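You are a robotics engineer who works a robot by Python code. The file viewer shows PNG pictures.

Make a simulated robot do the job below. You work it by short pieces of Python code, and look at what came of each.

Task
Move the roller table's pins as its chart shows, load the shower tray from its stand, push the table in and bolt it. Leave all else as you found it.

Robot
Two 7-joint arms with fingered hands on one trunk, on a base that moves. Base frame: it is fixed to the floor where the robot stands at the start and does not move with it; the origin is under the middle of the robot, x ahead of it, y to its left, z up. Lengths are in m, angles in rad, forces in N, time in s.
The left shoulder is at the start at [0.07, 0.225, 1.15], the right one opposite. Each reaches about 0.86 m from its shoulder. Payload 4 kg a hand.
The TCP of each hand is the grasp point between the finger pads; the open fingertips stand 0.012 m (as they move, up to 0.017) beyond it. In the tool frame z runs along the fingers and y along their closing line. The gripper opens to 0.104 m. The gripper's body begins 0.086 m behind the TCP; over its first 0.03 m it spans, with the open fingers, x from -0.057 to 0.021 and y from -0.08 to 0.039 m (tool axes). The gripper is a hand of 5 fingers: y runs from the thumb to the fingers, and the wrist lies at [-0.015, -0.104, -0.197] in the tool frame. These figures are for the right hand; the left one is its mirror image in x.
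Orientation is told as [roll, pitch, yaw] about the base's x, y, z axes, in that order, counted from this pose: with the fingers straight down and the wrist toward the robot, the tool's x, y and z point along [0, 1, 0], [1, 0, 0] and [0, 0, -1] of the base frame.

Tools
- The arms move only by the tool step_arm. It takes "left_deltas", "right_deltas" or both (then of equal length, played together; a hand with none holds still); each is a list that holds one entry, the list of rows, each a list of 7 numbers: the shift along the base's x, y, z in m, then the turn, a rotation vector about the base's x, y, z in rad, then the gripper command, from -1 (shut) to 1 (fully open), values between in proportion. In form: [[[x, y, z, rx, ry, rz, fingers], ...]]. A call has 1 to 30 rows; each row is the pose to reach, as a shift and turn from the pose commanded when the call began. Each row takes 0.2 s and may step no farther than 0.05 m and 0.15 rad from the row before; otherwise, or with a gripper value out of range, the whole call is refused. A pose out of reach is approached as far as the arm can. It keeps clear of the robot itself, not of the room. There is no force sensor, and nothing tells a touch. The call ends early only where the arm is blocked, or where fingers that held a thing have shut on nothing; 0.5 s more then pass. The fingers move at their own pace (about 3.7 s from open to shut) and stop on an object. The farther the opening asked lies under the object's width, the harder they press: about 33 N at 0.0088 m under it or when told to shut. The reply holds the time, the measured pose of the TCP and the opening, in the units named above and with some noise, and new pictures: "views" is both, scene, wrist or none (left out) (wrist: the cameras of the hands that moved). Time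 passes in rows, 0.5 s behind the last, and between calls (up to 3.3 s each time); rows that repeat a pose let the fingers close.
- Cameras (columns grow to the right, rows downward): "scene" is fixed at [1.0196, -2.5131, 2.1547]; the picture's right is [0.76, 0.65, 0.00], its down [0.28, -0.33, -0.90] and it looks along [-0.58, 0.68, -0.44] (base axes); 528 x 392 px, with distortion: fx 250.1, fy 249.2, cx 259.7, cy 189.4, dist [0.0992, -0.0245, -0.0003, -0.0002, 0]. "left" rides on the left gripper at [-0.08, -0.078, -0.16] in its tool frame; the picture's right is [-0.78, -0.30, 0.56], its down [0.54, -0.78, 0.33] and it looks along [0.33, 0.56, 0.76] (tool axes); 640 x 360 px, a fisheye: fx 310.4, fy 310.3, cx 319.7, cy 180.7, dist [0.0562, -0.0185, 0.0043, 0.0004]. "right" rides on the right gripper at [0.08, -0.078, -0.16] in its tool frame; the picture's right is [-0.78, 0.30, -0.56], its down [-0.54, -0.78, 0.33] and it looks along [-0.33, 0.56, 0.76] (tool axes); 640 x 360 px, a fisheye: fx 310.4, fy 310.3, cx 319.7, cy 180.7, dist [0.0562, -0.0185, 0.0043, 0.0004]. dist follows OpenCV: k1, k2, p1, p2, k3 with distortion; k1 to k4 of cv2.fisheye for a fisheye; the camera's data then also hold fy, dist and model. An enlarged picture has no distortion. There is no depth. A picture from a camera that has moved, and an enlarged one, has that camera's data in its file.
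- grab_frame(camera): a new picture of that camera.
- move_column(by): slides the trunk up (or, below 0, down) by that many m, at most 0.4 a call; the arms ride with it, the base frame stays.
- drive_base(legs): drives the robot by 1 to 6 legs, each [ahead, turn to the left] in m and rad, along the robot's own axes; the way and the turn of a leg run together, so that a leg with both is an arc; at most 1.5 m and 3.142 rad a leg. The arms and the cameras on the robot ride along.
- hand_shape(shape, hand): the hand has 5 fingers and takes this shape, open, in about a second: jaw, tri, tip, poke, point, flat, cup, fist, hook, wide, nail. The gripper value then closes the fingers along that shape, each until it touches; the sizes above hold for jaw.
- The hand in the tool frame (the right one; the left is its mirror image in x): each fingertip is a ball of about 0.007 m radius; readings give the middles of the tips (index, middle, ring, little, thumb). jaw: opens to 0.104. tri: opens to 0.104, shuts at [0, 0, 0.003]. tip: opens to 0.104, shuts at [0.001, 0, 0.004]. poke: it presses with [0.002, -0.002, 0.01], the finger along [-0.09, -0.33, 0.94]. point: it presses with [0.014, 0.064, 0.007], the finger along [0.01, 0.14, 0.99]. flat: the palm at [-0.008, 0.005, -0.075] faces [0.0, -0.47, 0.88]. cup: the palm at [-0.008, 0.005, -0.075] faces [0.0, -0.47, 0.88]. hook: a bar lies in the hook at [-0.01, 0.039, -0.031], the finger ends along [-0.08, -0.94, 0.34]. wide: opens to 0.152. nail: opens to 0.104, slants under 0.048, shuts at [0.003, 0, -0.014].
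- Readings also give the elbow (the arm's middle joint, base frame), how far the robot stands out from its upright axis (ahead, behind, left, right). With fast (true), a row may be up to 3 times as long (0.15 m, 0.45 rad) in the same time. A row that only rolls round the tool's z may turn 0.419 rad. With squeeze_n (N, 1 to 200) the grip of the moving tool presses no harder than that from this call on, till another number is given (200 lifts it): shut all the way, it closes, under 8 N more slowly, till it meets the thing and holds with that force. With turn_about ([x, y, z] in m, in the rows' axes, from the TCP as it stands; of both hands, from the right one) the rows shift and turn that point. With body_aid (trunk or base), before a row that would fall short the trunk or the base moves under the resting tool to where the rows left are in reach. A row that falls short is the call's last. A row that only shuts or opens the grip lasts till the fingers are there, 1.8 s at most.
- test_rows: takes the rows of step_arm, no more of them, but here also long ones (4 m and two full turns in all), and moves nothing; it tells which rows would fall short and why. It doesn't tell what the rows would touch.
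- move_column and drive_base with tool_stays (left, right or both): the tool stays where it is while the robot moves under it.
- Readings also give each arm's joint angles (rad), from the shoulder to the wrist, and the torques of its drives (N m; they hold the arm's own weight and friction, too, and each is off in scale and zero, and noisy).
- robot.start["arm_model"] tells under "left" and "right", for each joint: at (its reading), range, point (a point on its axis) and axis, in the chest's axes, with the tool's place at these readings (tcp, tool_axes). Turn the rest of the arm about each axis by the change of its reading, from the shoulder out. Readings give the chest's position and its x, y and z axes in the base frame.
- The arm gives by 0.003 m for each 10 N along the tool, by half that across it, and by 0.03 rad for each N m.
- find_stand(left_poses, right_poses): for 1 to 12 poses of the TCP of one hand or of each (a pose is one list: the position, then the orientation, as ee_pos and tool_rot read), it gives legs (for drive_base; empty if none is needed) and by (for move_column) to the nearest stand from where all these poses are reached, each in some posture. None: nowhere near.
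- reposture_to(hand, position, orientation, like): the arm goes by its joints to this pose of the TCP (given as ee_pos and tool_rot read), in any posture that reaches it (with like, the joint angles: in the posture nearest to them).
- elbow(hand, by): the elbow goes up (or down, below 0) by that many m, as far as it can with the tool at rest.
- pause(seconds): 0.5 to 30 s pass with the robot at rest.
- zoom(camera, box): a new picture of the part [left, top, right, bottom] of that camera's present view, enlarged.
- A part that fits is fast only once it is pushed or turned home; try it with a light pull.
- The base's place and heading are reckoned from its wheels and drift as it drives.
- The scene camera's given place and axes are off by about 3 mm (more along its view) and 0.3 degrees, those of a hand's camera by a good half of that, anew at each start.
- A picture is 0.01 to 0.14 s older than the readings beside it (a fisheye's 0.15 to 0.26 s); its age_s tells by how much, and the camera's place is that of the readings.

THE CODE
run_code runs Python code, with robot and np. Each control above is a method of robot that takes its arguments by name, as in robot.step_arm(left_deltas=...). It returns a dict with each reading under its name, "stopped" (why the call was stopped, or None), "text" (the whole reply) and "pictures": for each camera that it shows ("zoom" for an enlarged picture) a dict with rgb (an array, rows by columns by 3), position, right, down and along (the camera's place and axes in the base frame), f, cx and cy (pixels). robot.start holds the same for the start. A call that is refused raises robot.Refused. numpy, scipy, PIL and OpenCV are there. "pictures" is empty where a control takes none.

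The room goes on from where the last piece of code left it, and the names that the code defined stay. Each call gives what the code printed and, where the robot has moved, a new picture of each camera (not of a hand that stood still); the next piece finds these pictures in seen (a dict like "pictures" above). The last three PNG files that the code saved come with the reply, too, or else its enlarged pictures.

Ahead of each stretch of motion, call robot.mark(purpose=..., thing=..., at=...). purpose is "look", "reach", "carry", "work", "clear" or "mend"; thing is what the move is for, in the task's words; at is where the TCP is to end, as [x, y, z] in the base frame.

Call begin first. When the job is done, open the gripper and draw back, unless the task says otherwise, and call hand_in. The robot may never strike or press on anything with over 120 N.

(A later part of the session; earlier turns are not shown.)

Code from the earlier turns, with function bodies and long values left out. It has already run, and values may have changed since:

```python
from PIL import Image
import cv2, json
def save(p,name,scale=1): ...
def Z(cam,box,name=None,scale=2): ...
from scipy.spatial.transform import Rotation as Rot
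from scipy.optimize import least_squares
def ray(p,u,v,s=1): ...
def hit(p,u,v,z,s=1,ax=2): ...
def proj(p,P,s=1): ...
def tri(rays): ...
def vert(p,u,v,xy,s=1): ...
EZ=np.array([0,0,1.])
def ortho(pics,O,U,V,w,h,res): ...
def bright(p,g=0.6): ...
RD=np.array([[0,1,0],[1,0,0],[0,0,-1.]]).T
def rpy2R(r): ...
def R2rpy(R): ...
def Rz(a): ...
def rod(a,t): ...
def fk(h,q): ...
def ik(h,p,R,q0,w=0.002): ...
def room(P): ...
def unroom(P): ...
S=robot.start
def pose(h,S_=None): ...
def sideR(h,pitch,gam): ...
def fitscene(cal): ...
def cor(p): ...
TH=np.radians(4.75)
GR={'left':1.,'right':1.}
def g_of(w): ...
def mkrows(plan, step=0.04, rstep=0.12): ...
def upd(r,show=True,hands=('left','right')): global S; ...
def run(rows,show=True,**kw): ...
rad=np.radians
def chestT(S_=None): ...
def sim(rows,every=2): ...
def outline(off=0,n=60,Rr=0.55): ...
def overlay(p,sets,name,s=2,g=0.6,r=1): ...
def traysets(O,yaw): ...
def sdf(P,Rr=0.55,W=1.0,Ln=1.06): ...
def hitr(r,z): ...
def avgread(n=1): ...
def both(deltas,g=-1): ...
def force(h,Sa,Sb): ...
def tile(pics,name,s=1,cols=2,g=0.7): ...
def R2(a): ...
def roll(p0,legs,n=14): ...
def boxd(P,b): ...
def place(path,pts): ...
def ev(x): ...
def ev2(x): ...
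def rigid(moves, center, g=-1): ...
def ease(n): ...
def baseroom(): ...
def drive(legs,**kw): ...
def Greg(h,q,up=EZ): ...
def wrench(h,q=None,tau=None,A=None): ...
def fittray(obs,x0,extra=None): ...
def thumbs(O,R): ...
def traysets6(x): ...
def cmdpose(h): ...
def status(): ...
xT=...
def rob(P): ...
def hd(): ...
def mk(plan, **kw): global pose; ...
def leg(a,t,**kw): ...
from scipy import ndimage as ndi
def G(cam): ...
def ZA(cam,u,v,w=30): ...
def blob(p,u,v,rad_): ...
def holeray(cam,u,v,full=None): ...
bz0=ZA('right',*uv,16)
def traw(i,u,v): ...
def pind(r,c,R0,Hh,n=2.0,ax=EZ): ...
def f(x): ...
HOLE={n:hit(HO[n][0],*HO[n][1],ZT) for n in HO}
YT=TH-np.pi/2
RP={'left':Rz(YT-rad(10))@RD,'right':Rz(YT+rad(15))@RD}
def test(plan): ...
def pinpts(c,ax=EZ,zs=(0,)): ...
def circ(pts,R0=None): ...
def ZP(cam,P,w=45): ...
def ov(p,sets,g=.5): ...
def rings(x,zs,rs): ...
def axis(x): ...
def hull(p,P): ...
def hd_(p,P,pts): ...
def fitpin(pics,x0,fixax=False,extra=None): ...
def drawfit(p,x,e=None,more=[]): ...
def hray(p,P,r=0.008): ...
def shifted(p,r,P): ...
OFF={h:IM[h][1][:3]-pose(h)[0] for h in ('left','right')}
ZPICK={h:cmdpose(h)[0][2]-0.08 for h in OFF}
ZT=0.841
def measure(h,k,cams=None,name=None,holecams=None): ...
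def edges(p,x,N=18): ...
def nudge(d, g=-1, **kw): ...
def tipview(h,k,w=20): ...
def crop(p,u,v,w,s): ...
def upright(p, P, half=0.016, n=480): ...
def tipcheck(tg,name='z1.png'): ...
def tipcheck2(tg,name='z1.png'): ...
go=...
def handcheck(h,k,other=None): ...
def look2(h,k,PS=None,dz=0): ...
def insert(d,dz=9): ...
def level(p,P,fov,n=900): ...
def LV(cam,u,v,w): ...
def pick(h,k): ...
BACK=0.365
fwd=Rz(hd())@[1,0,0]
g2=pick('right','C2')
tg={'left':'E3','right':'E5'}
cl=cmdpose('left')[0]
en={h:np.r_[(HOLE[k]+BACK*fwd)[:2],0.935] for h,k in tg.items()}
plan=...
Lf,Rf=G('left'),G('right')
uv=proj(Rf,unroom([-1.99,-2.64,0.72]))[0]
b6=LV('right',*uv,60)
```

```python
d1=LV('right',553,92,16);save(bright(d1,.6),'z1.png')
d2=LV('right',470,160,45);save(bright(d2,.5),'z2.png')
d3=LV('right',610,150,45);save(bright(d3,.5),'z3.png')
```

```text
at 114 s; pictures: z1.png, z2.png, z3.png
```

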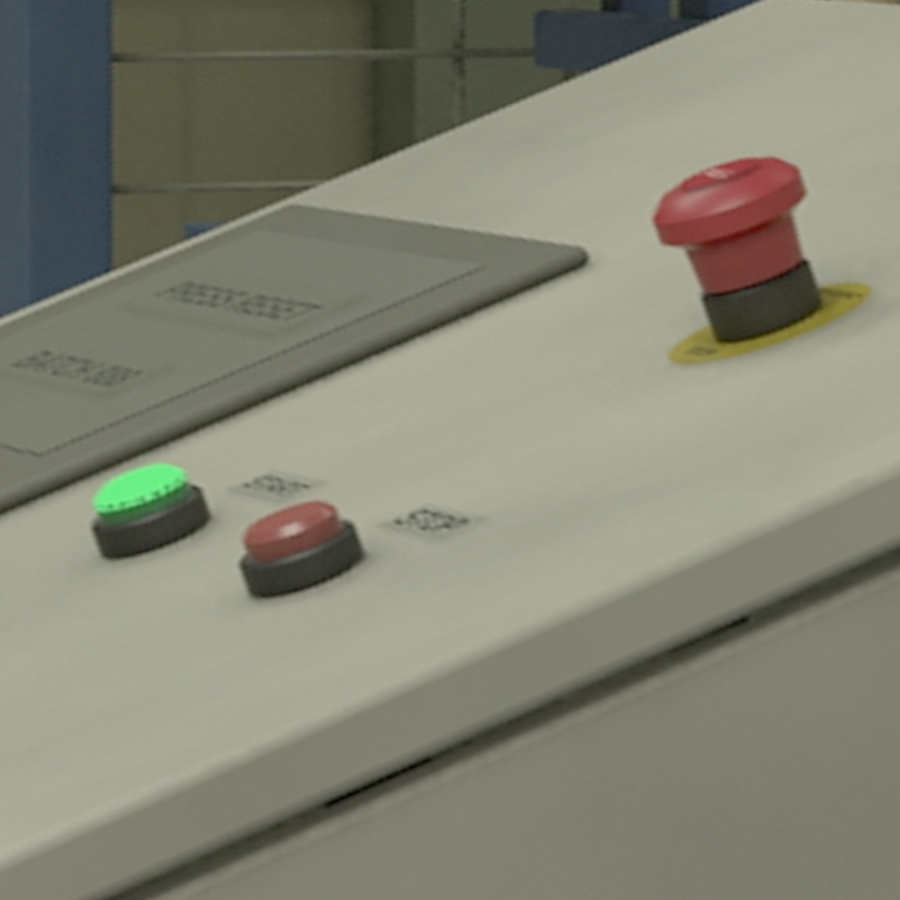

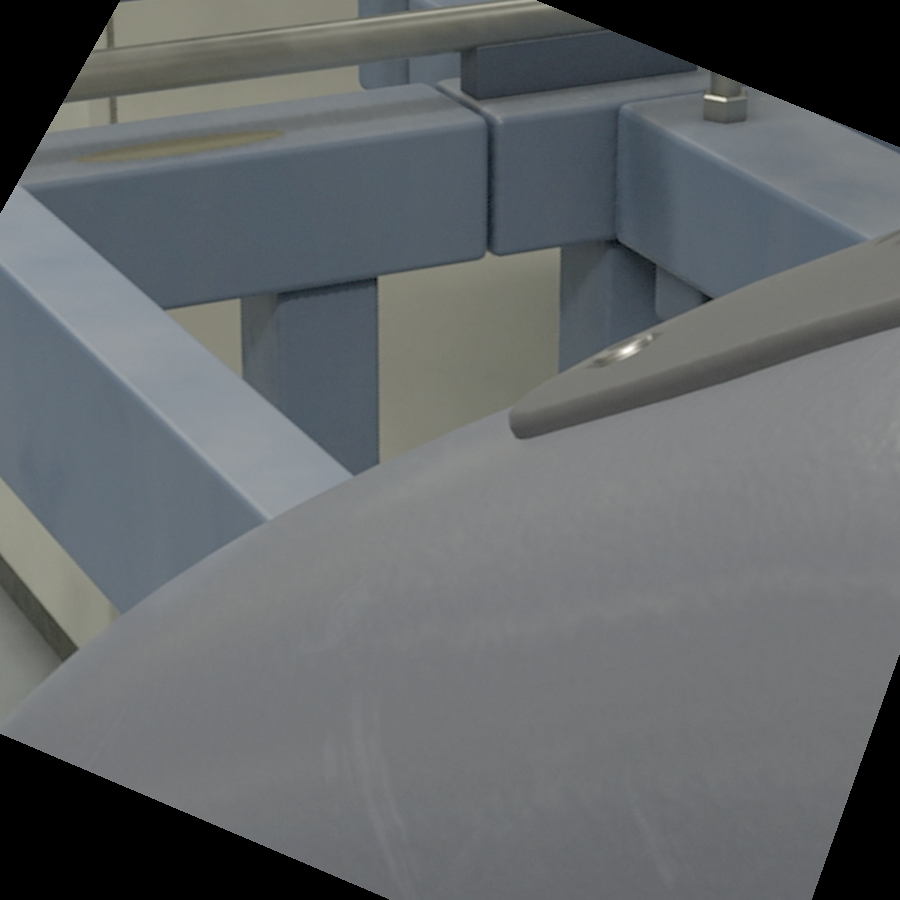

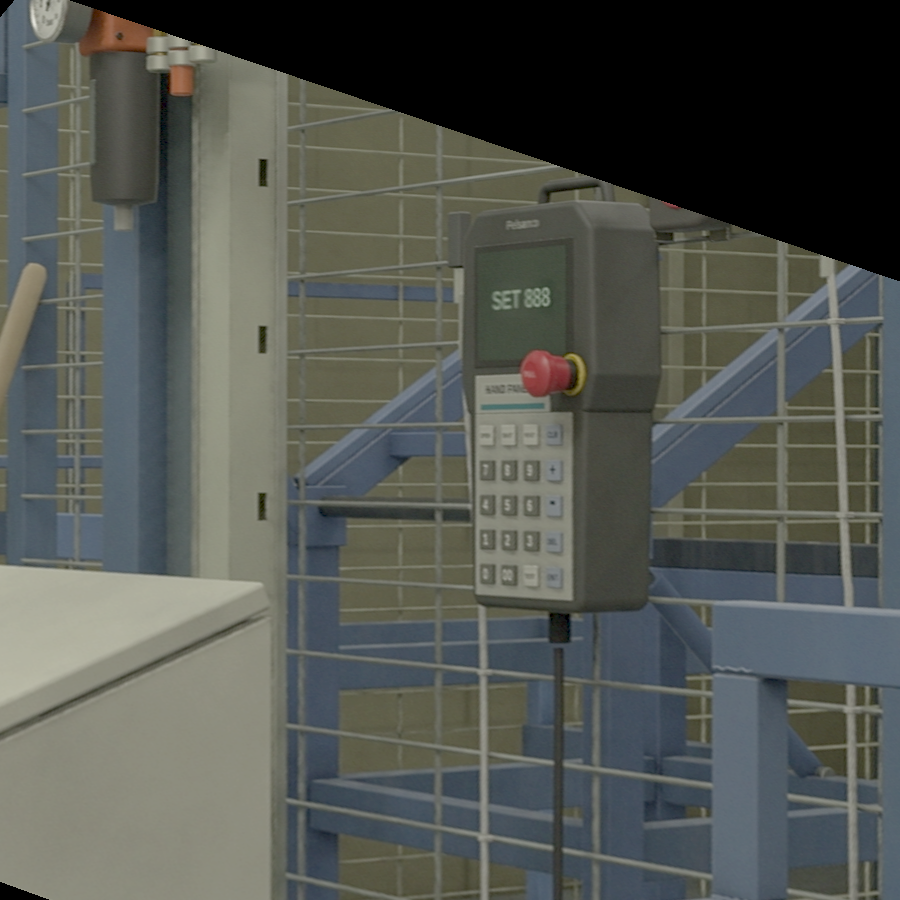

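```python
r=nudge({'left':[(-2.3,0,-18),(-3.3,0,-33),(-3.3,0,-40.5)],'right':[(2,0,-18),(3,0,-32),(3,0,-39)]})
tile(look2('left','E3')+look2('right','E5'),'z1.png',1,g=1)
```

```text
t 115.7 stopped None base [-1.02, -1.2648, -1.487] chest z 1.2434
  left [-0.9823, -1.7176, 0.8985] [0.013, 0.006, -1.674] w 0.0327 q [1.227, 0.408, -1.703, 2.016, 0.524, -1.438, 1.534] tau [13.85, -0.5, 6.56, 2.39, -1.03, -0.04, -0.04] el [-0.6529, -1.5948, 1.1338]
  right [-1.2042, -1.7172, 0.898] [-0.011, 0.0, -1.213] w 0.0316 q [1.278, 1.185, -1.805, 2.262, -2.623, 0.929, -1.96] tau [6.55, 2.78, 3.63, 1.98, -0.81, -0.46, -0.21] el [-1.5231, -1.5097, 1.1991]
  NOTE ["left joints allow a turn about the tool's z of: [1.047, -1.745]", "right joints allow a turn about the tool's z of: [5.585, -0.524]"]
left E3 other: right [-0.58 -0.82  0.  ] up [ 0.6  -0.42  0.68]
   scene: right [ 0.44  0.9  -0.  ] up [-0.48  0.24  0.85] z 0.8985 meas-cmd [ 0.4 -0.8  0.1]
right E5 other: right [-0.41  0.91  0.  ] up [-0.71 -0.32  0.63]
   scene: right [ 0.41  0.91 -0.  ] up [-0.45  0.2   0.87] z 0.898 meas-cmd [ 0.2 -1.  -0.1]
at 116 s; pictures: scene, right, left, z1.png
```

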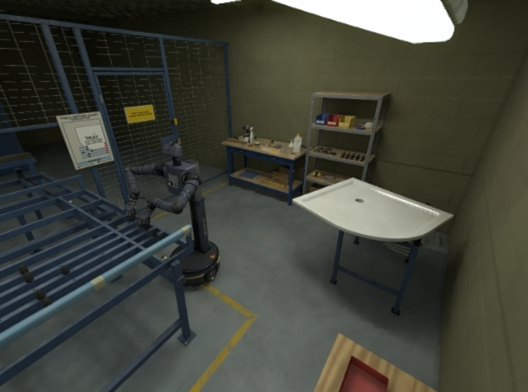

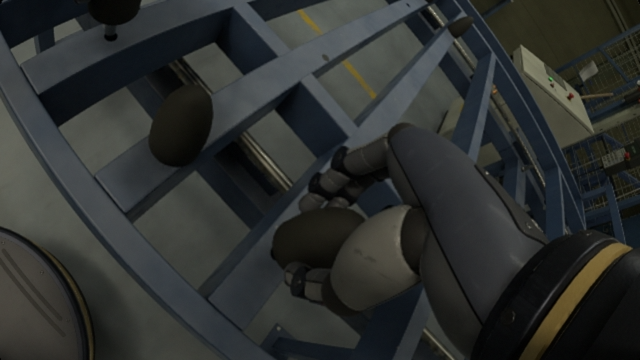

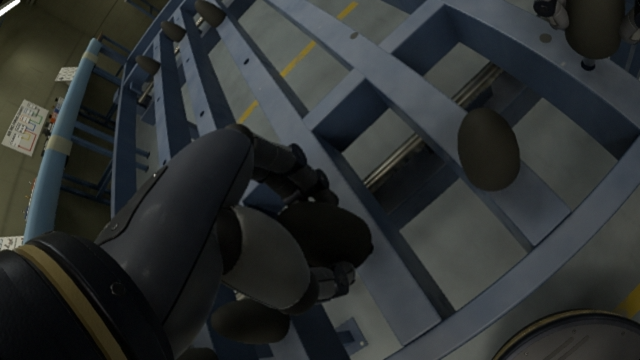

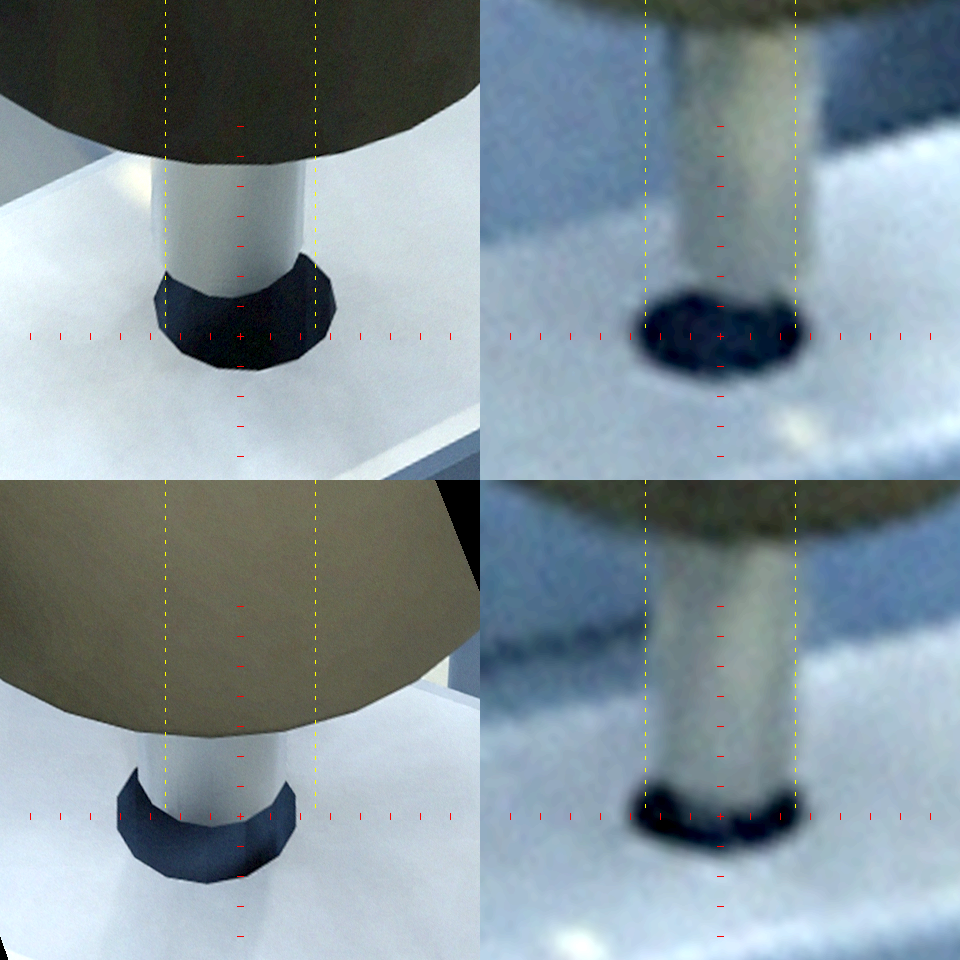

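```python
r=nudge({'left':[(-.2,-1.1,-1),(-.2,-1.1,-2),(-.2,-1.1,-3)],'right':[(0,-.3,-2),(0,-.3,-5),(0,-.3,-9)]})
tile(look2('left','E3')+look2('right','E5'),'z1.png',1,g=1)
```

```text
t 116.6 stopped None base [-1.02, -1.2649, -1.487] chest z 1.2434
  left [-0.9833, -1.717, 0.8963] [0.015, 0.006, -1.674] w 0.0328 q [1.22, 0.407, -1.707, 2.007, 0.515, -1.431, 1.534] tau [13.85, -0.67, 6.46, 2.21, -1.11, 0.03, -0.01] el [-0.6539, -1.5956, 1.1351]
  right [-1.2036, -1.7166, 0.8901] [-0.013, 0.001, -1.216] w 0.0316 q [1.258, 1.176, -1.808, 2.25, -2.649, 0.92, -1.946] tau [6.78, 3.01, 3.65, 1.36, -0.88, -0.53, -0.2] el [-1.5229, -1.5148, 1.1955]
  NOTE ["left joints allow a turn about the tool's z of: [1.047, -1.745]", "right joints allow a turn about the tool's z of: [5.585, -0.524]"]
left E3 other: right [-0.58 -0.81  0.  ] up [ 0.59 -0.42  0.69]
   scene: right [ 0.44  0.9  -0.  ] up [-0.48  0.24  0.85] z 0.8963 meas-cmd [-0.6  1.   1. ]
right E5 other: right [-0.41  0.91  0.  ] up [-0.7  -0.32  0.64]
   scene: right [ 0.41  0.91 -0.  ] up [-0.45  0.2   0.87] z 0.8901 meas-cmd [0.9 0.5 1. ]
at 117 s; pictures: scene, right, left, z1.png
```

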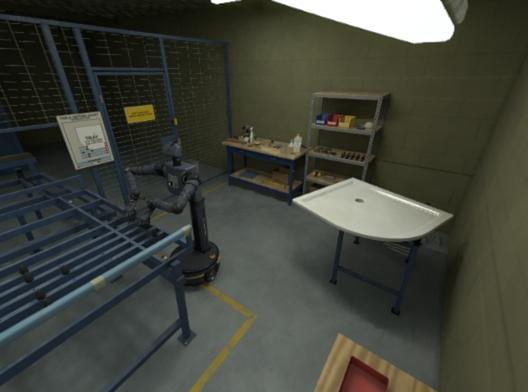

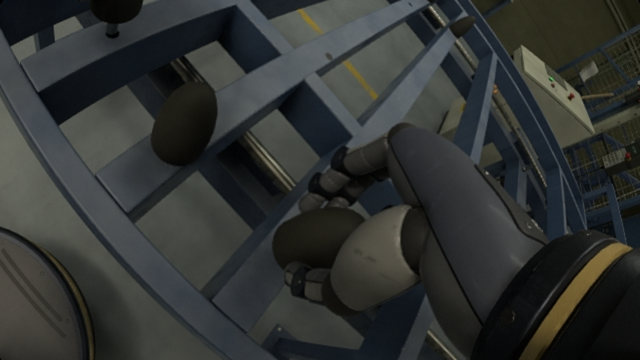

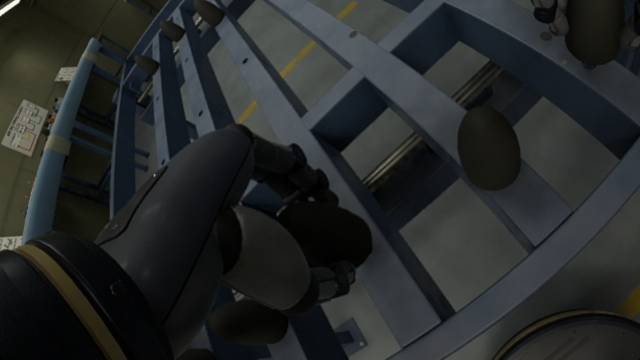

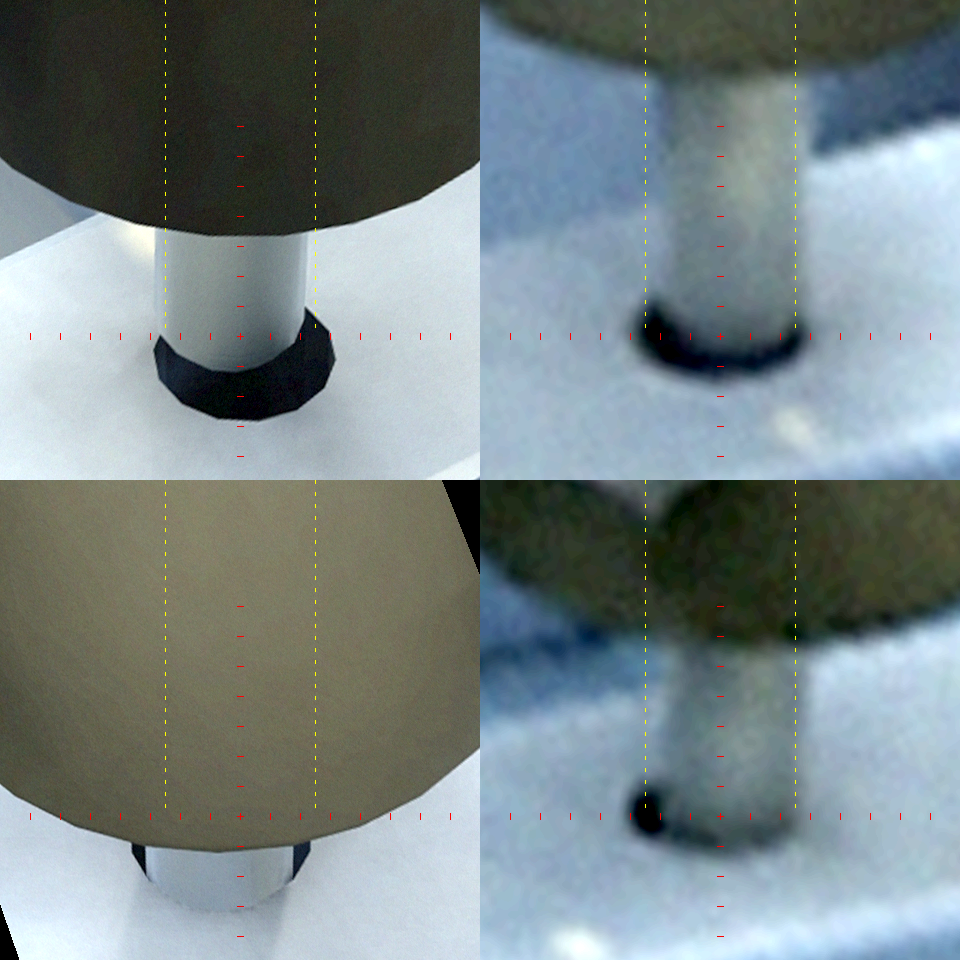

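```python
nudge({'left':[(-.7,-.6,-.5),(-.7,-.6,-3.5),(-.7,-.6,-8)]},show=False)
e=(room(pose('left')[0]-cmdpose('left')[0])*1000).round(1);print(e,pose('left')[0])
if e[2]<3:
    dz={h:(ZPICK[h]-0.0028-cmdpose(h)[0][2])*1000 for h in tg};print(dz)
    r=nudge({h:[(0,0,dz[h]*k) for k in (.35,.72,1)] for h in tg})
sz=Z('scene',[110,212,170,257]);save(bright(sz,.6),'z2.png',2)
```

```text
NOTE ["left joints allow a turn about the tool's z of: [1.047, -1.745]"]
[-1.4 -0.5  0.6] [-0.984  -1.7195  0.8878]
{'left': np.float64(-25.467352563544154), 'right': np.float64(-26.684373066372615)}
t 118.7 stopped None base [-1.02, -1.2649, -1.487] chest z 1.2422
  left [-0.9838, -1.7191, 0.8638] [0.013, 0.002, -1.676] w 0.0326 q [1.173, 0.398, -1.747, 1.946, 0.45, -1.37, 1.546] tau [12.19, 0.35, 4.93, 1.85, -0.54, -0.09, -0.13] el [-0.6555, -1.5882, 1.1217]
  right [-1.2062, -1.7164, 0.8653] [-0.012, -0.002, -1.217] w 0.0318 q [1.194, 1.15, -1.817, 2.201, -2.733, 0.887, -1.906] tau [4.63, 2.89, 2.4, 2.08, -0.41, -0.71, -0.19] el [-1.5183, -1.5134, 1.1816]
  NOTE ["left joints allow a turn about the tool's z of: [1.047, -1.745]", "right joints allow a turn about the tool's z of: [5.585, -0.698]"]
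at 119 s; pictures: scene, right, left, z2.png
```

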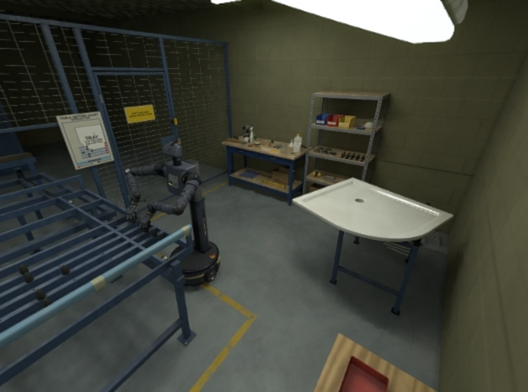

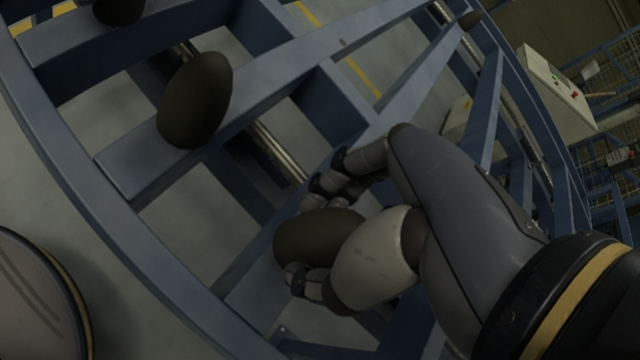

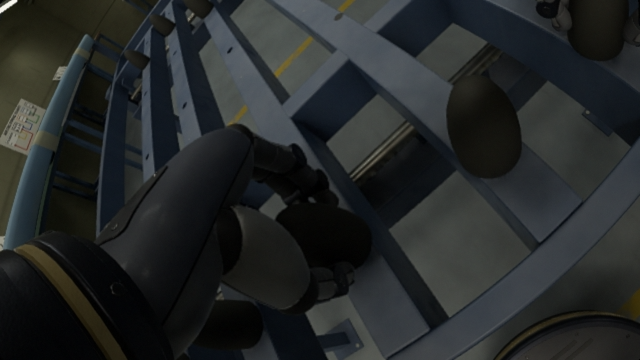

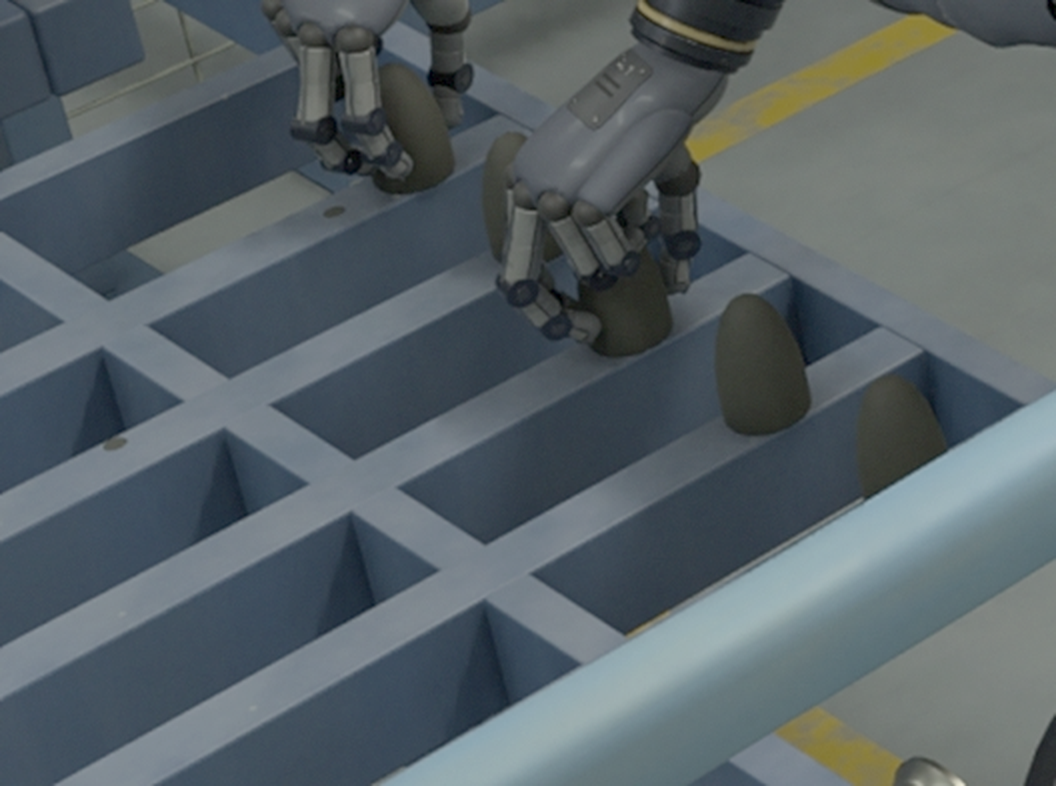

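```python
robot.mark(purpose='clear',thing='pins',at=(HOLE['E3']+unroom([0.15,0,0.17])).tolist())
cl,cr=cmdpose('left')[0],cmdpose('right')[0]
RL=Rz(YT+rad(25))@RD;RR=Rz(YT-rad(25))@RD
plan={'left':[(cl,RP['left'],go,1),(cl+0.08*EZ,RP['left'],g_of(.08),3),(rob([0.46,0.2,1.02]),RL,1)],
      'right':[(cr,RP['right'],go,1),(cr+0.08*EZ,RP['right'],g_of(.08),3),(rob([0.47,-0.33,1.02]),RR,1)]}
rows=mk(plan)
for k in rows: rows[k][0][0][:6]=[0]*6
r=run(rows)
sz=Z('scene',[0,190,190,330]);save(bright(sz,.6),'z1.png',2.5)
Rf=G('right');uv=proj(Rf,unroom([-1.99,-2.64,0.62]))[0];print(uv)
b6=LV('right',*uv,45);save(bright(b6,.5),'z2.png')
b7=LV('right',uv[0]-30,uv[1]+30,110);save(bright(b7,.5),'z3.png')
```

```text
t 122.6 stopped None base [-1.02, -1.2649, -1.487] chest z 1.2424
  left [-0.7861, -1.7048, 1.017] [-0.002, 0.002, -1.052] w 0.0956 q [1.374, 0.888, -1.457, 2.306, 0.82, -1.773, 1.759] tau [12.45, 0.92, 5.64, 0.52, -0.86, -0.26, -0.05] el [-0.5286, -1.5123, 1.2018]
  right [-1.3099, -1.7609, 1.0212] [-0.006, 0.004, -1.927] w 0.0977 q [1.541, 1.309, -1.623, 2.255, -2.267, 1.422, -1.688] tau [5.94, -0.3, 3.77, -0.06, -0.97, -0.23, -0.28] el [-1.541, -1.4809, 1.2403]
  NOTE ["left joints allow a turn about the tool's z of: [4.538, -1.222]", "right joints allow a turn about the tool's z of: [5.061, -0.873]"]
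[359.1067  13.2741]
at 124 s; pictures: scene, right, left, z1.png, z2.png, z3.png
```

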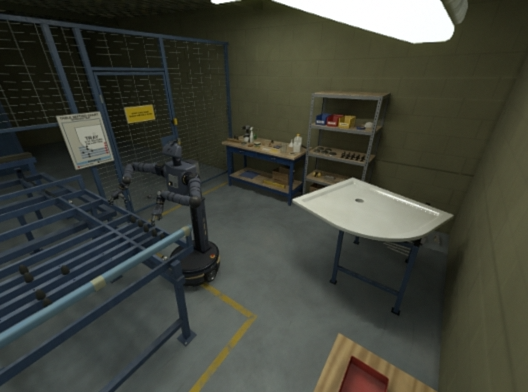

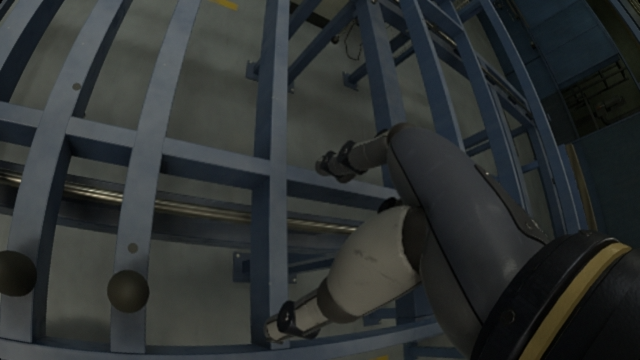

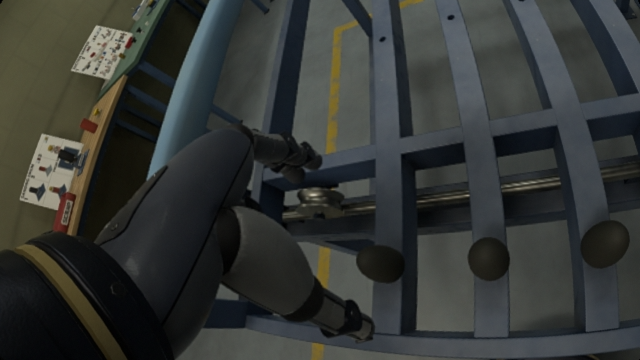

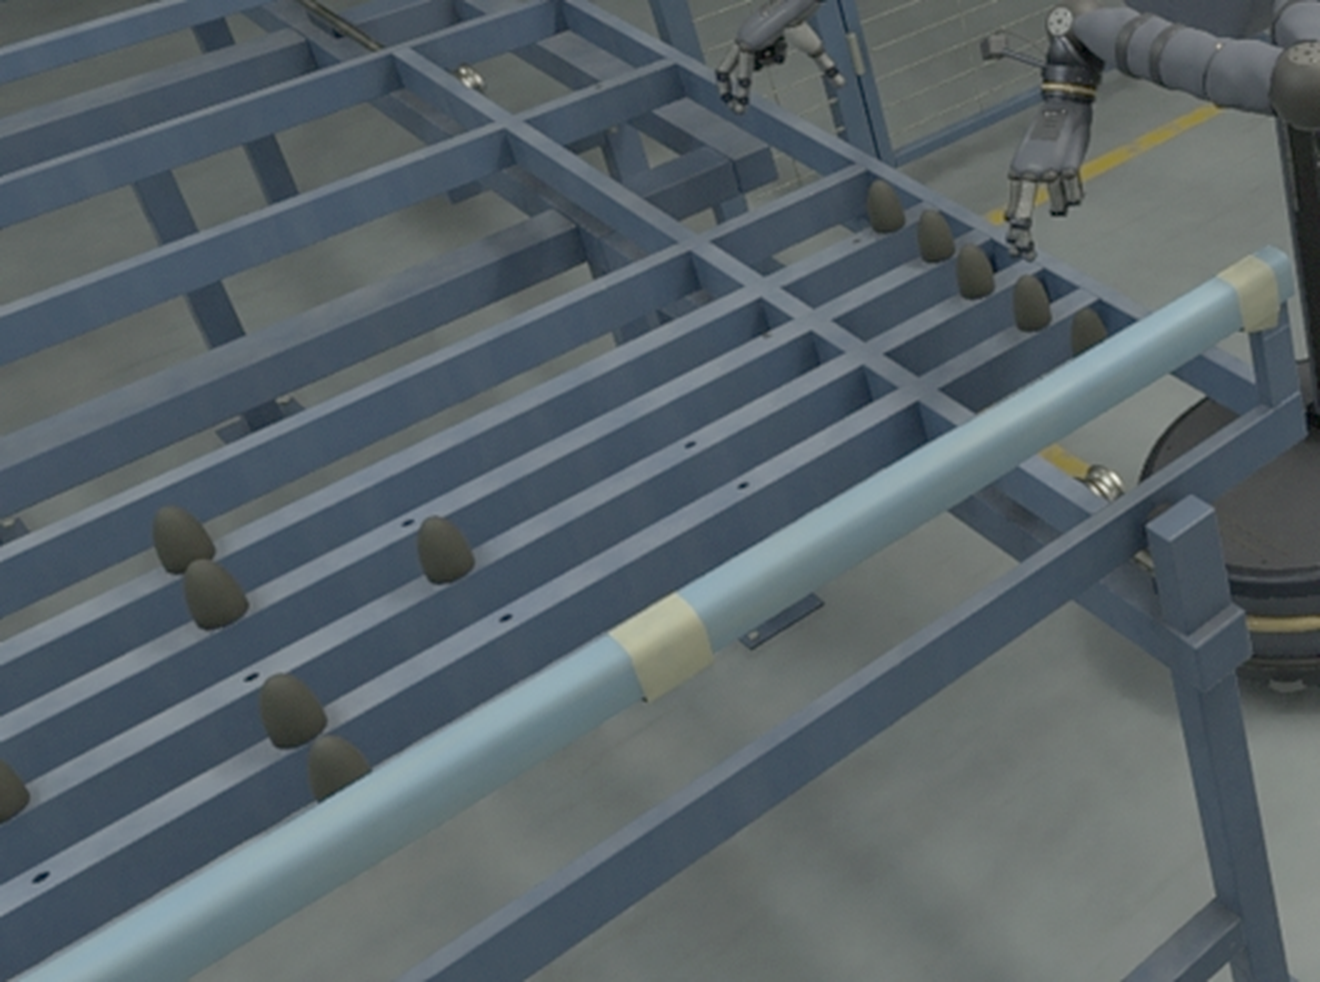

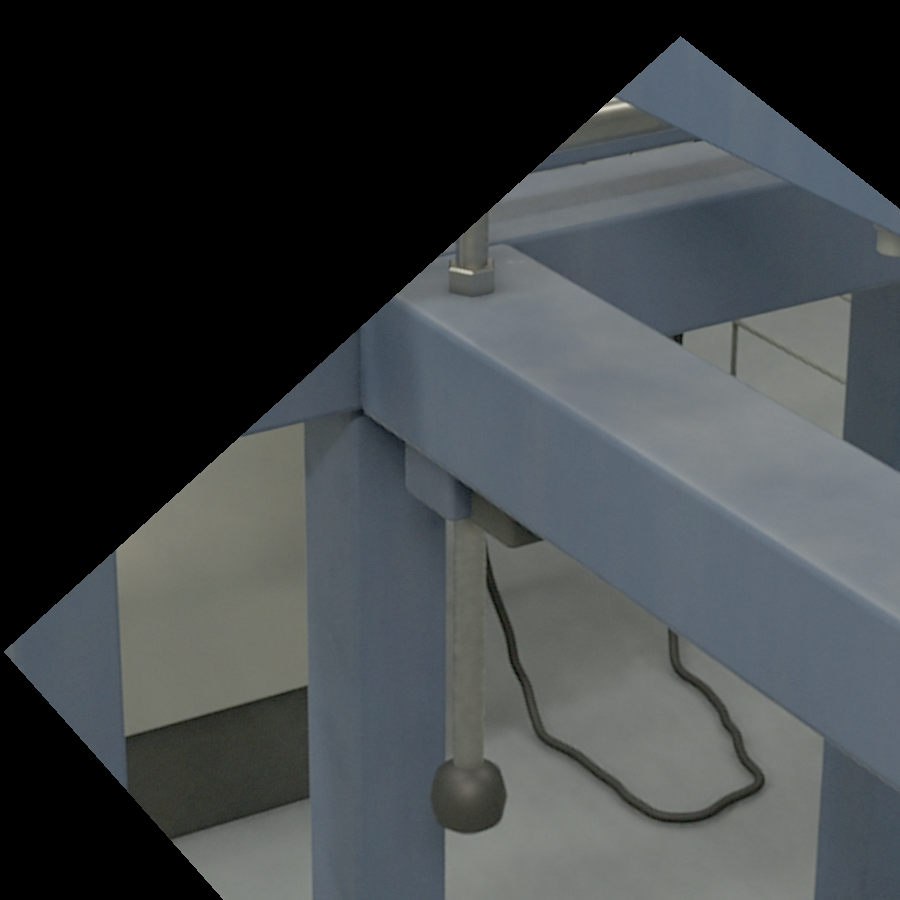

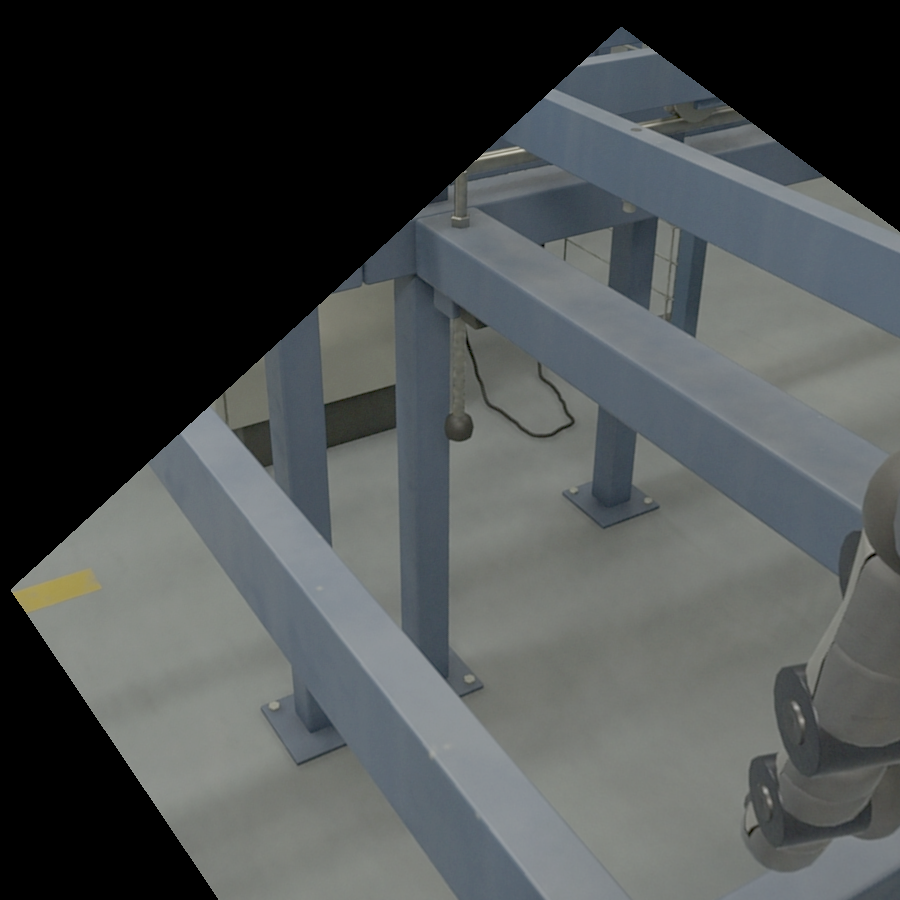

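```python
od_yaw=0.0183
OD=(od_yaw,np.array([-1.0556,-1.6642])-R2(od_yaw)@room(HOLE['E3'])[:2])
def true(P): q=room(P);return np.r_[R2(OD[0])@q[:2]+OD[1],q[2]]
def odo(Q): return unroom(np.r_[R2(-OD[0])@(np.array(Q[:2])-OD[1]),Q[2]])
def basetrue(): b=baseroom();return np.r_[R2(OD[0])@b[:2]+OD[1],b[2]+OD[0]]
nut,e=tri([ray(bz0,434,545,1.5),ray(b6,472,277)]);print('nut',true(nut),e,true(hit(b6,472,287,0.67)))
nut=hit(b6,472,287,0.67);knob=vert(b6,469,795,nut);print('knob',true(knob),38/b6['f']*np.linalg.norm(knob-b6['position']))
print('rod top',vert(bz0,578,432,nut,1.5)[2],'legs',true(hit(b7,315,725,0.008)),true(hit(b7,430,680,0.008)),true(hit(b7,612,500,0.008)),'desk',true(hit(b7,245,468,0)),true(hit(b7,395,428,0)))
BOLT=true(knob)
print('near legs',true(hit(Rf,262,265,0.008)),true(hit(Rf,383,318,0.008)))
print(basetrue())
xT0=xT.copy();print(room(xT0[:3]),xT0[5]-TH)
Acom=room(xT0[:3]+Rz(xT0[5])@[.503,-.475,0]);hA=xT0[5]-TH
A=room(xT0[:3]+Rz(xT0[5])@[0.028,-0.5,0])[:2];pre=A-0.42*np.array([np.cos(hA),np.sin(hA)]);print(A,pre)
def solve(p0,goal,mk_,x0):
    s=least_squares(lambda x:roll(p0,mk_(x),1)[-1][:len(goal)]-goal,x0);return mk_(s.x)
legs=solve(basetrue(),pre,lambda x:[[-0.4,x[0]],[x[1],0]],[-.5,-1]);print(legs)
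robot.mark(purpose='reach',thing='shower tray',at=(xT0[:3]+Rz(xT0[5])@[0.535,-0.023,-0.02]).tolist())
r=drive(legs)
if r['stopped'] is None:
    b=basetrue();dv=A-b[:2];hh=2*np.arctan2(dv[1],dv[0])-hA
    r=leg(0,hh-b[2]);print(basetrue())
```

```text
nut [-1.9031 -2.6671  0.7084] [0.0008, 0.0008] [-1.9486 -2.7416  0.67  ]
knob [-1.948  -2.7419  0.4058] 0.018497120952763884
rod top 0.7295973300876194 legs [-1.7275 -2.745   0.008 ] [-1.9022 -2.741   0.008 ] [-2.3882 -2.963   0.008 ] desk [-1.8968 -3.3876  0.    ] [-2.1918 -3.3708  0.    ]
near legs [-1.7987 -1.7879  0.008 ] [-2.4594 -1.5246  0.008 ]
[-1.0641 -1.2099 -1.5516]
[0.0728 0.4461 0.8926] -0.3431745396276454
[-0.069  -0.0341] [-0.4646  0.1072]
[[-0.4, np.float64(-0.5161887182988137)], [np.float64(-1.0611100086171867), 0]]
t 131.8 stopped None base [-0.482, 0.1094, -2.005] chest z 1.2418
  left [-0.4994, -0.3909, 1.0159] [-0.002, 0.005, -1.57] w 0.0956 q [1.374, 0.887, -1.457, 2.306, 0.82, -1.775, 1.759] tau [12.09, 1.2, 5.84, 0.64, -0.82, -0.15, -0.1] el [-0.1825, -0.3525, 1.2036]
  right [-0.9812, -0.1782, 1.0213] [-0.009, 0.004, -2.444] w 0.0977 q [1.539, 1.309, -1.621, 2.255, -2.269, 1.421, -1.688] tau [6.29, 0.29, 3.63, -0.39, -0.83, -0.16, -0.33] el [-1.0443, 0.1791, 1.2379]
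 room pose [-0.4713  0.1489 -2.0879]
t 136.2 stopped None base [-0.4835, 0.1079, -0.322] chest z 1.242
  left [0.0164, 0.1499, 1.0178] [-0.001, 0.004, 0.113] w 0.0956 q [1.372, 0.887, -1.456, 2.306, 0.82, -1.777, 1.759] tau [12.35, 0.99, 5.7, 0.65, -0.92, -0.25, -0.06] el [-0.0568, 0.4618, 1.1988]
  right [-0.1386, -0.3532, 1.0222] [-0.008, 0.003, -0.761] w 0.0977 q [1.539, 1.309, -1.62, 2.255, -2.269, 1.421, -1.689] tau [6.5, 1.07, 3.83, -0.24, -0.99, -0.31, -0.13] el [-0.4896, -0.4528, 1.2392]
 room pose [-0.4729  0.1476 -0.4049]
  took (0, np.float64(1.591063839058455), 4.4) expected pose [-0.4713  0.1489 -0.4968]
[-0.4401  0.1254 -0.3866]
at 136 s; pictures: scene, right, left
```

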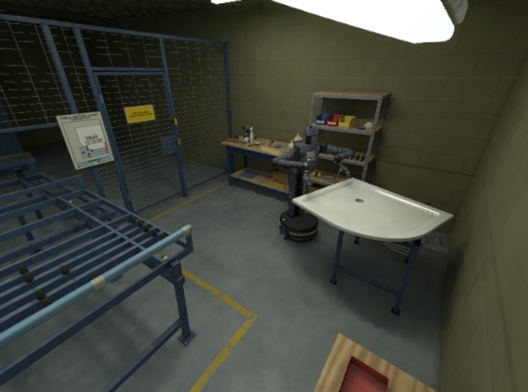

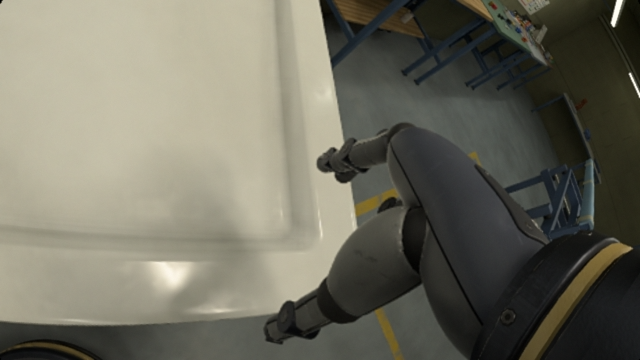

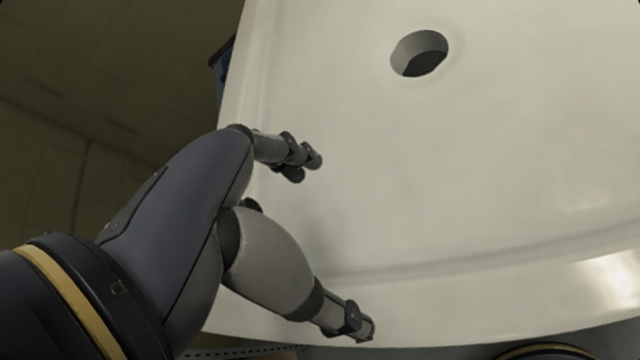

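```python
Lf,Rf=G('left'),G('right')
def snap(p,u,v,du,dv,N=6):
    g=cv2.GaussianBlur(p['rgb'].astype(np.float32).mean(2),(0,0),.7);s=np.arange(-N,N+.01,.25);n=np.array([du,dv])/np.hypot(du,dv)
    val=ndi.map_coordinates(g,[v+s*n[1],u+s*n[0]],order=3,mode='nearest');i=np.argmax(np.abs(np.gradient(val)));return ray(p,u+s[i]*n[0],v+s[i]*n[1])
def fitflat(top,bot,x0,z):
    def f(x):
        O=np.r_[x[:2],z];A_=Rz(x[2]).T
        return [sdf(A_@(hitr(r,z)-O)) for r in top]+[sdf(A_@(hitr(r,z-0.032)-O)) for r in bot]
    s=least_squares(f,x0);print('fit',s.x,np.abs(s.fun).max());return s.x
top=[snap(Lf,*a) for a in [(243,5,1,0),(230,62,1,0),(217,120,1,0),(230,336,0,1),(300,345,0,1),(420,348,0,1),(520,343,0,1),(620,328,0,1)]]+[snap(Rf,*a) for a in [(321,10,1,0),(332,70,1,0),(342,125,1,0),(354,200,1,0),(20,324,0,1),(120,325,0,1),(240,318,0,1)]]
xo=fitflat(top,[],np.r_[odo(room(xT0[:3]))[:2],xT0[5]-OD[0]],0.892)
def setOD(xo,xs):
    global OD
    a=xs[5]-xo[2];OD=(a,room(xs[:3])[:2]-R2(a)@room(np.r_[xo[:2],0])[:2]);print('OD',OD,'base',basetrue())
setOD(xo,xT0)
def inrobot(P): b=S['robot x, y, heading'];return Rz(-b[2])@(np.array(P)-[b[0],b[1],0])
print('near edge mid',inrobot(np.r_[xo[:2],0]+Rz(xo[2])@[0,-.5,0]),'yaw',xo[2]-hd())
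```

```text
fit [ 0.012   0.4761 -0.2441] 0.0022316347639455003
OD (np.float64(-0.016196071051937627), array([ 0.0138, -0.0264])) base [-0.4567  0.1288 -0.4211]
near edge mid [0.3924 0.0076 0.    ] yaw 0.07792467089402291
at 138 s; pictures: none, as the robot has not moved
```

```python
for h in ('left','right'):
    upd(robot.hand_shape(shape='jaw',hand=h),False);GR[h]=1.
upd(robot.move_column(by=-0.10,tool_stays='both'))
r=leg(0.41,0.07)
print('near edge mid',inrobot(np.r_[xo[:2],0]+Rz(xo[2])@[0,-.5,0]),'yaw',xo[2]-hd())
O2=np.r_[xo[:2],0.892];AY=Rz(xo[2])
def gpts(O,AY,u,out,dz): return {'left':O+AY@[u,out,dz],'right':O+AY@[u,-1-out,dz]}
plan={h:[(gpts(O2,AY,0.53,0.012,0.095)[h],AY@sideR(h,rad(42),rad(25)),1),(gpts(O2,AY,0.535,0.035,0.003)[h],AY@sideR(h,rad(28),rad(25)),1,4)] for h in ('left','right')}
rows=mk(plan);test(plan);sim(rows,5)
```

```text
t 144.1 stopped None base [-0.4835, 0.1079, -0.323] chest z 1.1447
  left [0.0152, 0.1491, 1.0177] [-0.001, 0.004, 0.111] w 0.096 q [1.559, 0.862, -1.286, 2.281, 1.091, -1.92, 1.684] tau [12.31, -0.25, 6.03, -1.14, -0.86, -0.18, -0.1] el [-0.0546, 0.4527, 1.1464]
  right [-0.1403, -0.3543, 1.0214] [-0.009, 0.003, -0.761] w 0.0977 q [1.719, 1.288, -1.461, 2.225, -2.016, 1.613, -1.82] tau [6.51, -2.33, 3.81, -1.52, -0.9, -0.26, -0.28] el [-0.4836, -0.4533, 1.1636]
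t 147.0 stopped None base [-0.0903, 0.0003, -0.243] chest z 1.1435
  left [0.4017, 0.077, 1.0175] [-0.003, 0.003, 0.197] w 0.096 q [1.557, 0.862, -1.286, 2.281, 1.089, -1.918, 1.684] tau [12.05, 0.48, 5.83, -0.83, -0.88, -0.11, -0.08] el [0.3103, 0.3708, 1.1476]
  right [0.2852, -0.4378, 1.0207] [-0.01, 0.004, -0.678] w 0.0977 q [1.717, 1.292, -1.463, 2.229, -2.018, 1.609, -1.819] tau [6.19, -1.17, 3.87, -1.67, -0.9, -0.34, -0.31] el [-0.0465, -0.5679, 1.1621]
 room pose [-0.09    0.0078 -0.3259]
  took (0.41, 0.07, 2.9) expected pose [-0.0909 -0.001  -0.3359]
near edge mid [-0.0157 -0.0136  0.    ] yaw -0.001075329105977102
['every row is in reach']
left
0 [ 1.53  0.98 -1.25  2.26  1.11 -1.86  1.68] 0.0 el [0.318 0.382 1.142] lowtip [0.479 0.096 1.01 ]
5 [ 1.44  1.36 -1.18  2.    1.3  -1.58  1.67] 0.0 el [0.23  0.469 1.14 ] lowtip [0.522 0.253 0.985]
10 [ 1.38  1.47 -1.18  1.68  1.52 -1.43  1.78] 0.0 el [0.198 0.488 1.141] lowtip [0.542 0.334 0.953]
15 [ 1.26  1.48 -1.24  1.41  1.82 -1.26  1.78] 0.0 el [0.195 0.49  1.135] lowtip [0.549 0.358 0.896]
17 [ 1.14  1.43 -1.3   1.25  2.02 -1.16  1.59] 0.0 el [0.206 0.483 1.121] lowtip [0.551 0.359 0.836]
right
0 [ 1.71  1.33 -1.45  2.17 -1.98  1.58 -1.8 ] 0.0 el [-0.107 -0.562  1.159] lowtip [ 0.277 -0.531  1.013]
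5 [ 1.68  1.45 -1.44  1.88 -1.79  1.49 -1.67] 0.0 el [-0.145 -0.559  1.152] lowtip [ 0.23  -0.626  0.99 ]
10 [ 1.64  1.49 -1.46  1.6  -1.57  1.41 -1.47] 0.0 el [-0.158 -0.557  1.149] lowtip [ 0.204 -0.669  0.956]
15 [ 1.52  1.49 -1.53  1.34 -1.26  1.27 -1.46] 0.0 el [-0.156 -0.557  1.142] lowtip [ 0.195 -0.685  0.896]
17 [ 1.38  1.43 -1.59  1.16 -1.02  1.17 -1.67] 0.0 el [-0.138 -0.56   1.13 ] lowtip [ 0.196 -0.689  0.836]
at 147 s; pictures: scene, right, left
```

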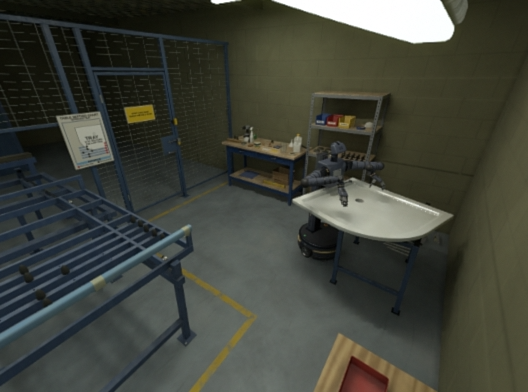

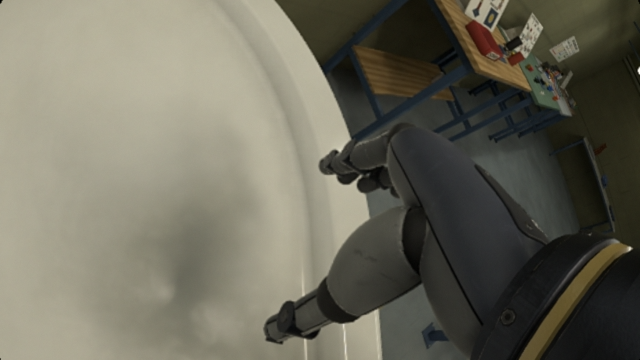

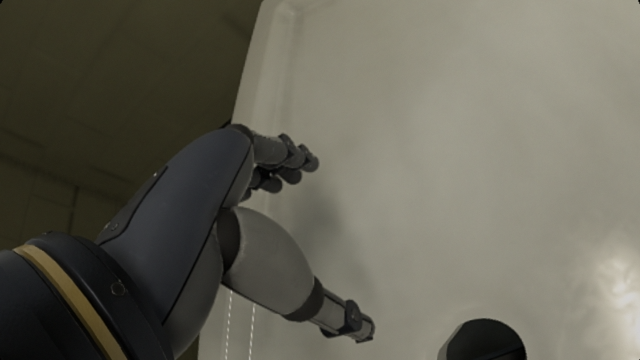

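```python
Lf,Rf=G('left'),G('right')
def trayedges(p,x,N=8,skip=()):
    R=Rot.from_euler('xyz',x[3:]).as_matrix();O=x[:3];T0=outline(n=50);Nn=(T0-outline(0.001,n=50))/0.001
    keep=np.abs(np.linalg.norm(Nn,axis=1)-1)<0.6
    cam=R.T@(p['position']-O);im=cv2.GaussianBlur(p['rgb'].astype(np.float32),(0,0),.7)+.5;out=[]
    for P in T0:
        e=1e-4;n=np.array([sdf(P+[e,0,0])-sdf(P-[e,0,0]),sdf(P+[0,e,0])-sdf(P-[0,e,0]),0]);
        if np.linalg.norm(n)<1.9e-4: continue
        n/=np.linalg.norm(n);dz=-0.032 if (cam-P)@n>0 else 0.
        Q=P+[0,0,dz];t=np.cross(EZ,n);W=O+R@Q
        if (W-p['position'])@p['along']<0.03: continue
        a,b,c=proj(p,np.array([W,W+R@t*.002,W+R@n*.002]));tt=(b-a)/np.linalg.norm(b-a);nn=np.array([tt[1],-tt[0]]);nn*=np.sign(nn@(c-a))
        s=np.arange(-N-3,N+3.01,.25);U=a+s[:,None]*nn
        if U.min()<1 or U[:,0].max()>im.shape[1]-2 or U[:,1].max()>im.shape[0]-2: continue
        v=np.stack([ndi.map_coordinates(im[...,k],U[:,::-1].T,order=1) for k in range(3)],1)
        g=-np.gradient(np.log(v[:,0]+8));i=12+np.argmax(g[12:-12]);A_,B_=v[i-12:i-6].mean(0),v[i+6:i+12].mean(0)
        g2=-np.gradient(v[:,0]);i=i-4+np.argmax(g2[i-4:i+3])
        if A_[2]/A_[0]<0.9 and A_[0]>1.35*B_[0] and (dz==0 or B_[2]/B_[0]>0.9): out.append((U[i],dz))
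    return out
def fit6(pics,x0,flat=None,Ns=(12,5,3),name=None):
    x=np.array(x0,float)
    for N in Ns:
        E=[trayedges(p,x,N) for p in pics];RY=[(ray(p,*u),dz,p['f']) for p,e in zip(pics,E) for u,dz in e]
        def f(x):
            R=Rot.from_euler('xyz',x[3:]).as_matrix();r=[]
            for (o,d),dz,ff in RY:
                o2,d2=R.T@(o-x[:3]),R.T@d;t=(dz-o2[2])/d2[2];r.append(sdf(o2+t*d2)*np.sqrt(abs(d2[2]))/(0.0008+0.003*t))
            if flat is not None: r+=[(x[2]-flat)/.0002,x[3]/.0002,x[4]/.0002]*4
            return r
        s=least_squares(f,x,loss='cauchy',f_scale=1,x_scale=.01);x=s.x
    print('tray',x,[len(e) for e in E],'med',np.median(np.abs(s.fun)).round(2))
    if name:
        ims=[]
        for p,e in zip(pics,E):
            overlay(p,traysets6(x),'tmp.jpg',2 if p.get('model')=='fisheye' else 1.8);im=np.array(Image.open('tmp.jpg'));sc_=im.shape[1]/p['rgb'].shape[1]
            for u,dz in e: cv2.circle(im,tuple(np.round((u+.5)*sc_-.5).astype(int).tolist()),2,(255,255,0),1)
            ims.append(im)
        tile(ims,name,1,1,1)
    return x
r=run(rows,squeeze_n=200)
L2,R2p=G('left'),G('right')
x6=fit6([Lf,Rf],np.r_[O2,0,0,xo[2]],0.892)
x6=fit6([L2,R2p],x6,0.892,name='z1.png')
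```

```text
t 153.3 stopped None base [-0.0904, 0.0003, -0.245] chest z 1.1446
  left [0.5411, 0.3813, 0.8937] [-0.412, 1.071, 1.354] w 0.096 q [1.138, 1.428, -1.3, 1.243, 2.021, -1.159, 1.588] tau [9.46, 7.97, 6.67, 0.19, 0.22, 0.27, -0.06] el [0.1655, 0.4974, 1.1198]
  right [0.2795, -0.657, 0.8924] [0.43, 1.074, -1.803] w 0.0977 q [1.389, 1.429, -1.614, 1.166, -1.018, 1.154, -1.669] tau [6.22, 4.71, 4.1, -0.44, 0.15, -0.34, -0.21] el [-0.093, -0.57, 1.1324]
  NOTE ["left joints allow a turn about the tool's z of: [0.873, -0.873]", "right joints allow a turn about the tool's z of: [0.873, -0.873]"]
tray [ 0.0121  0.4726  0.892  -0.     -0.     -0.2296] [20, 26] med 0.18
tray [ 0.0065  0.4715  0.892   0.      0.     -0.2336] [17, 36] med 0.04
at 153 s; pictures: scene, right, left, z1.png
```

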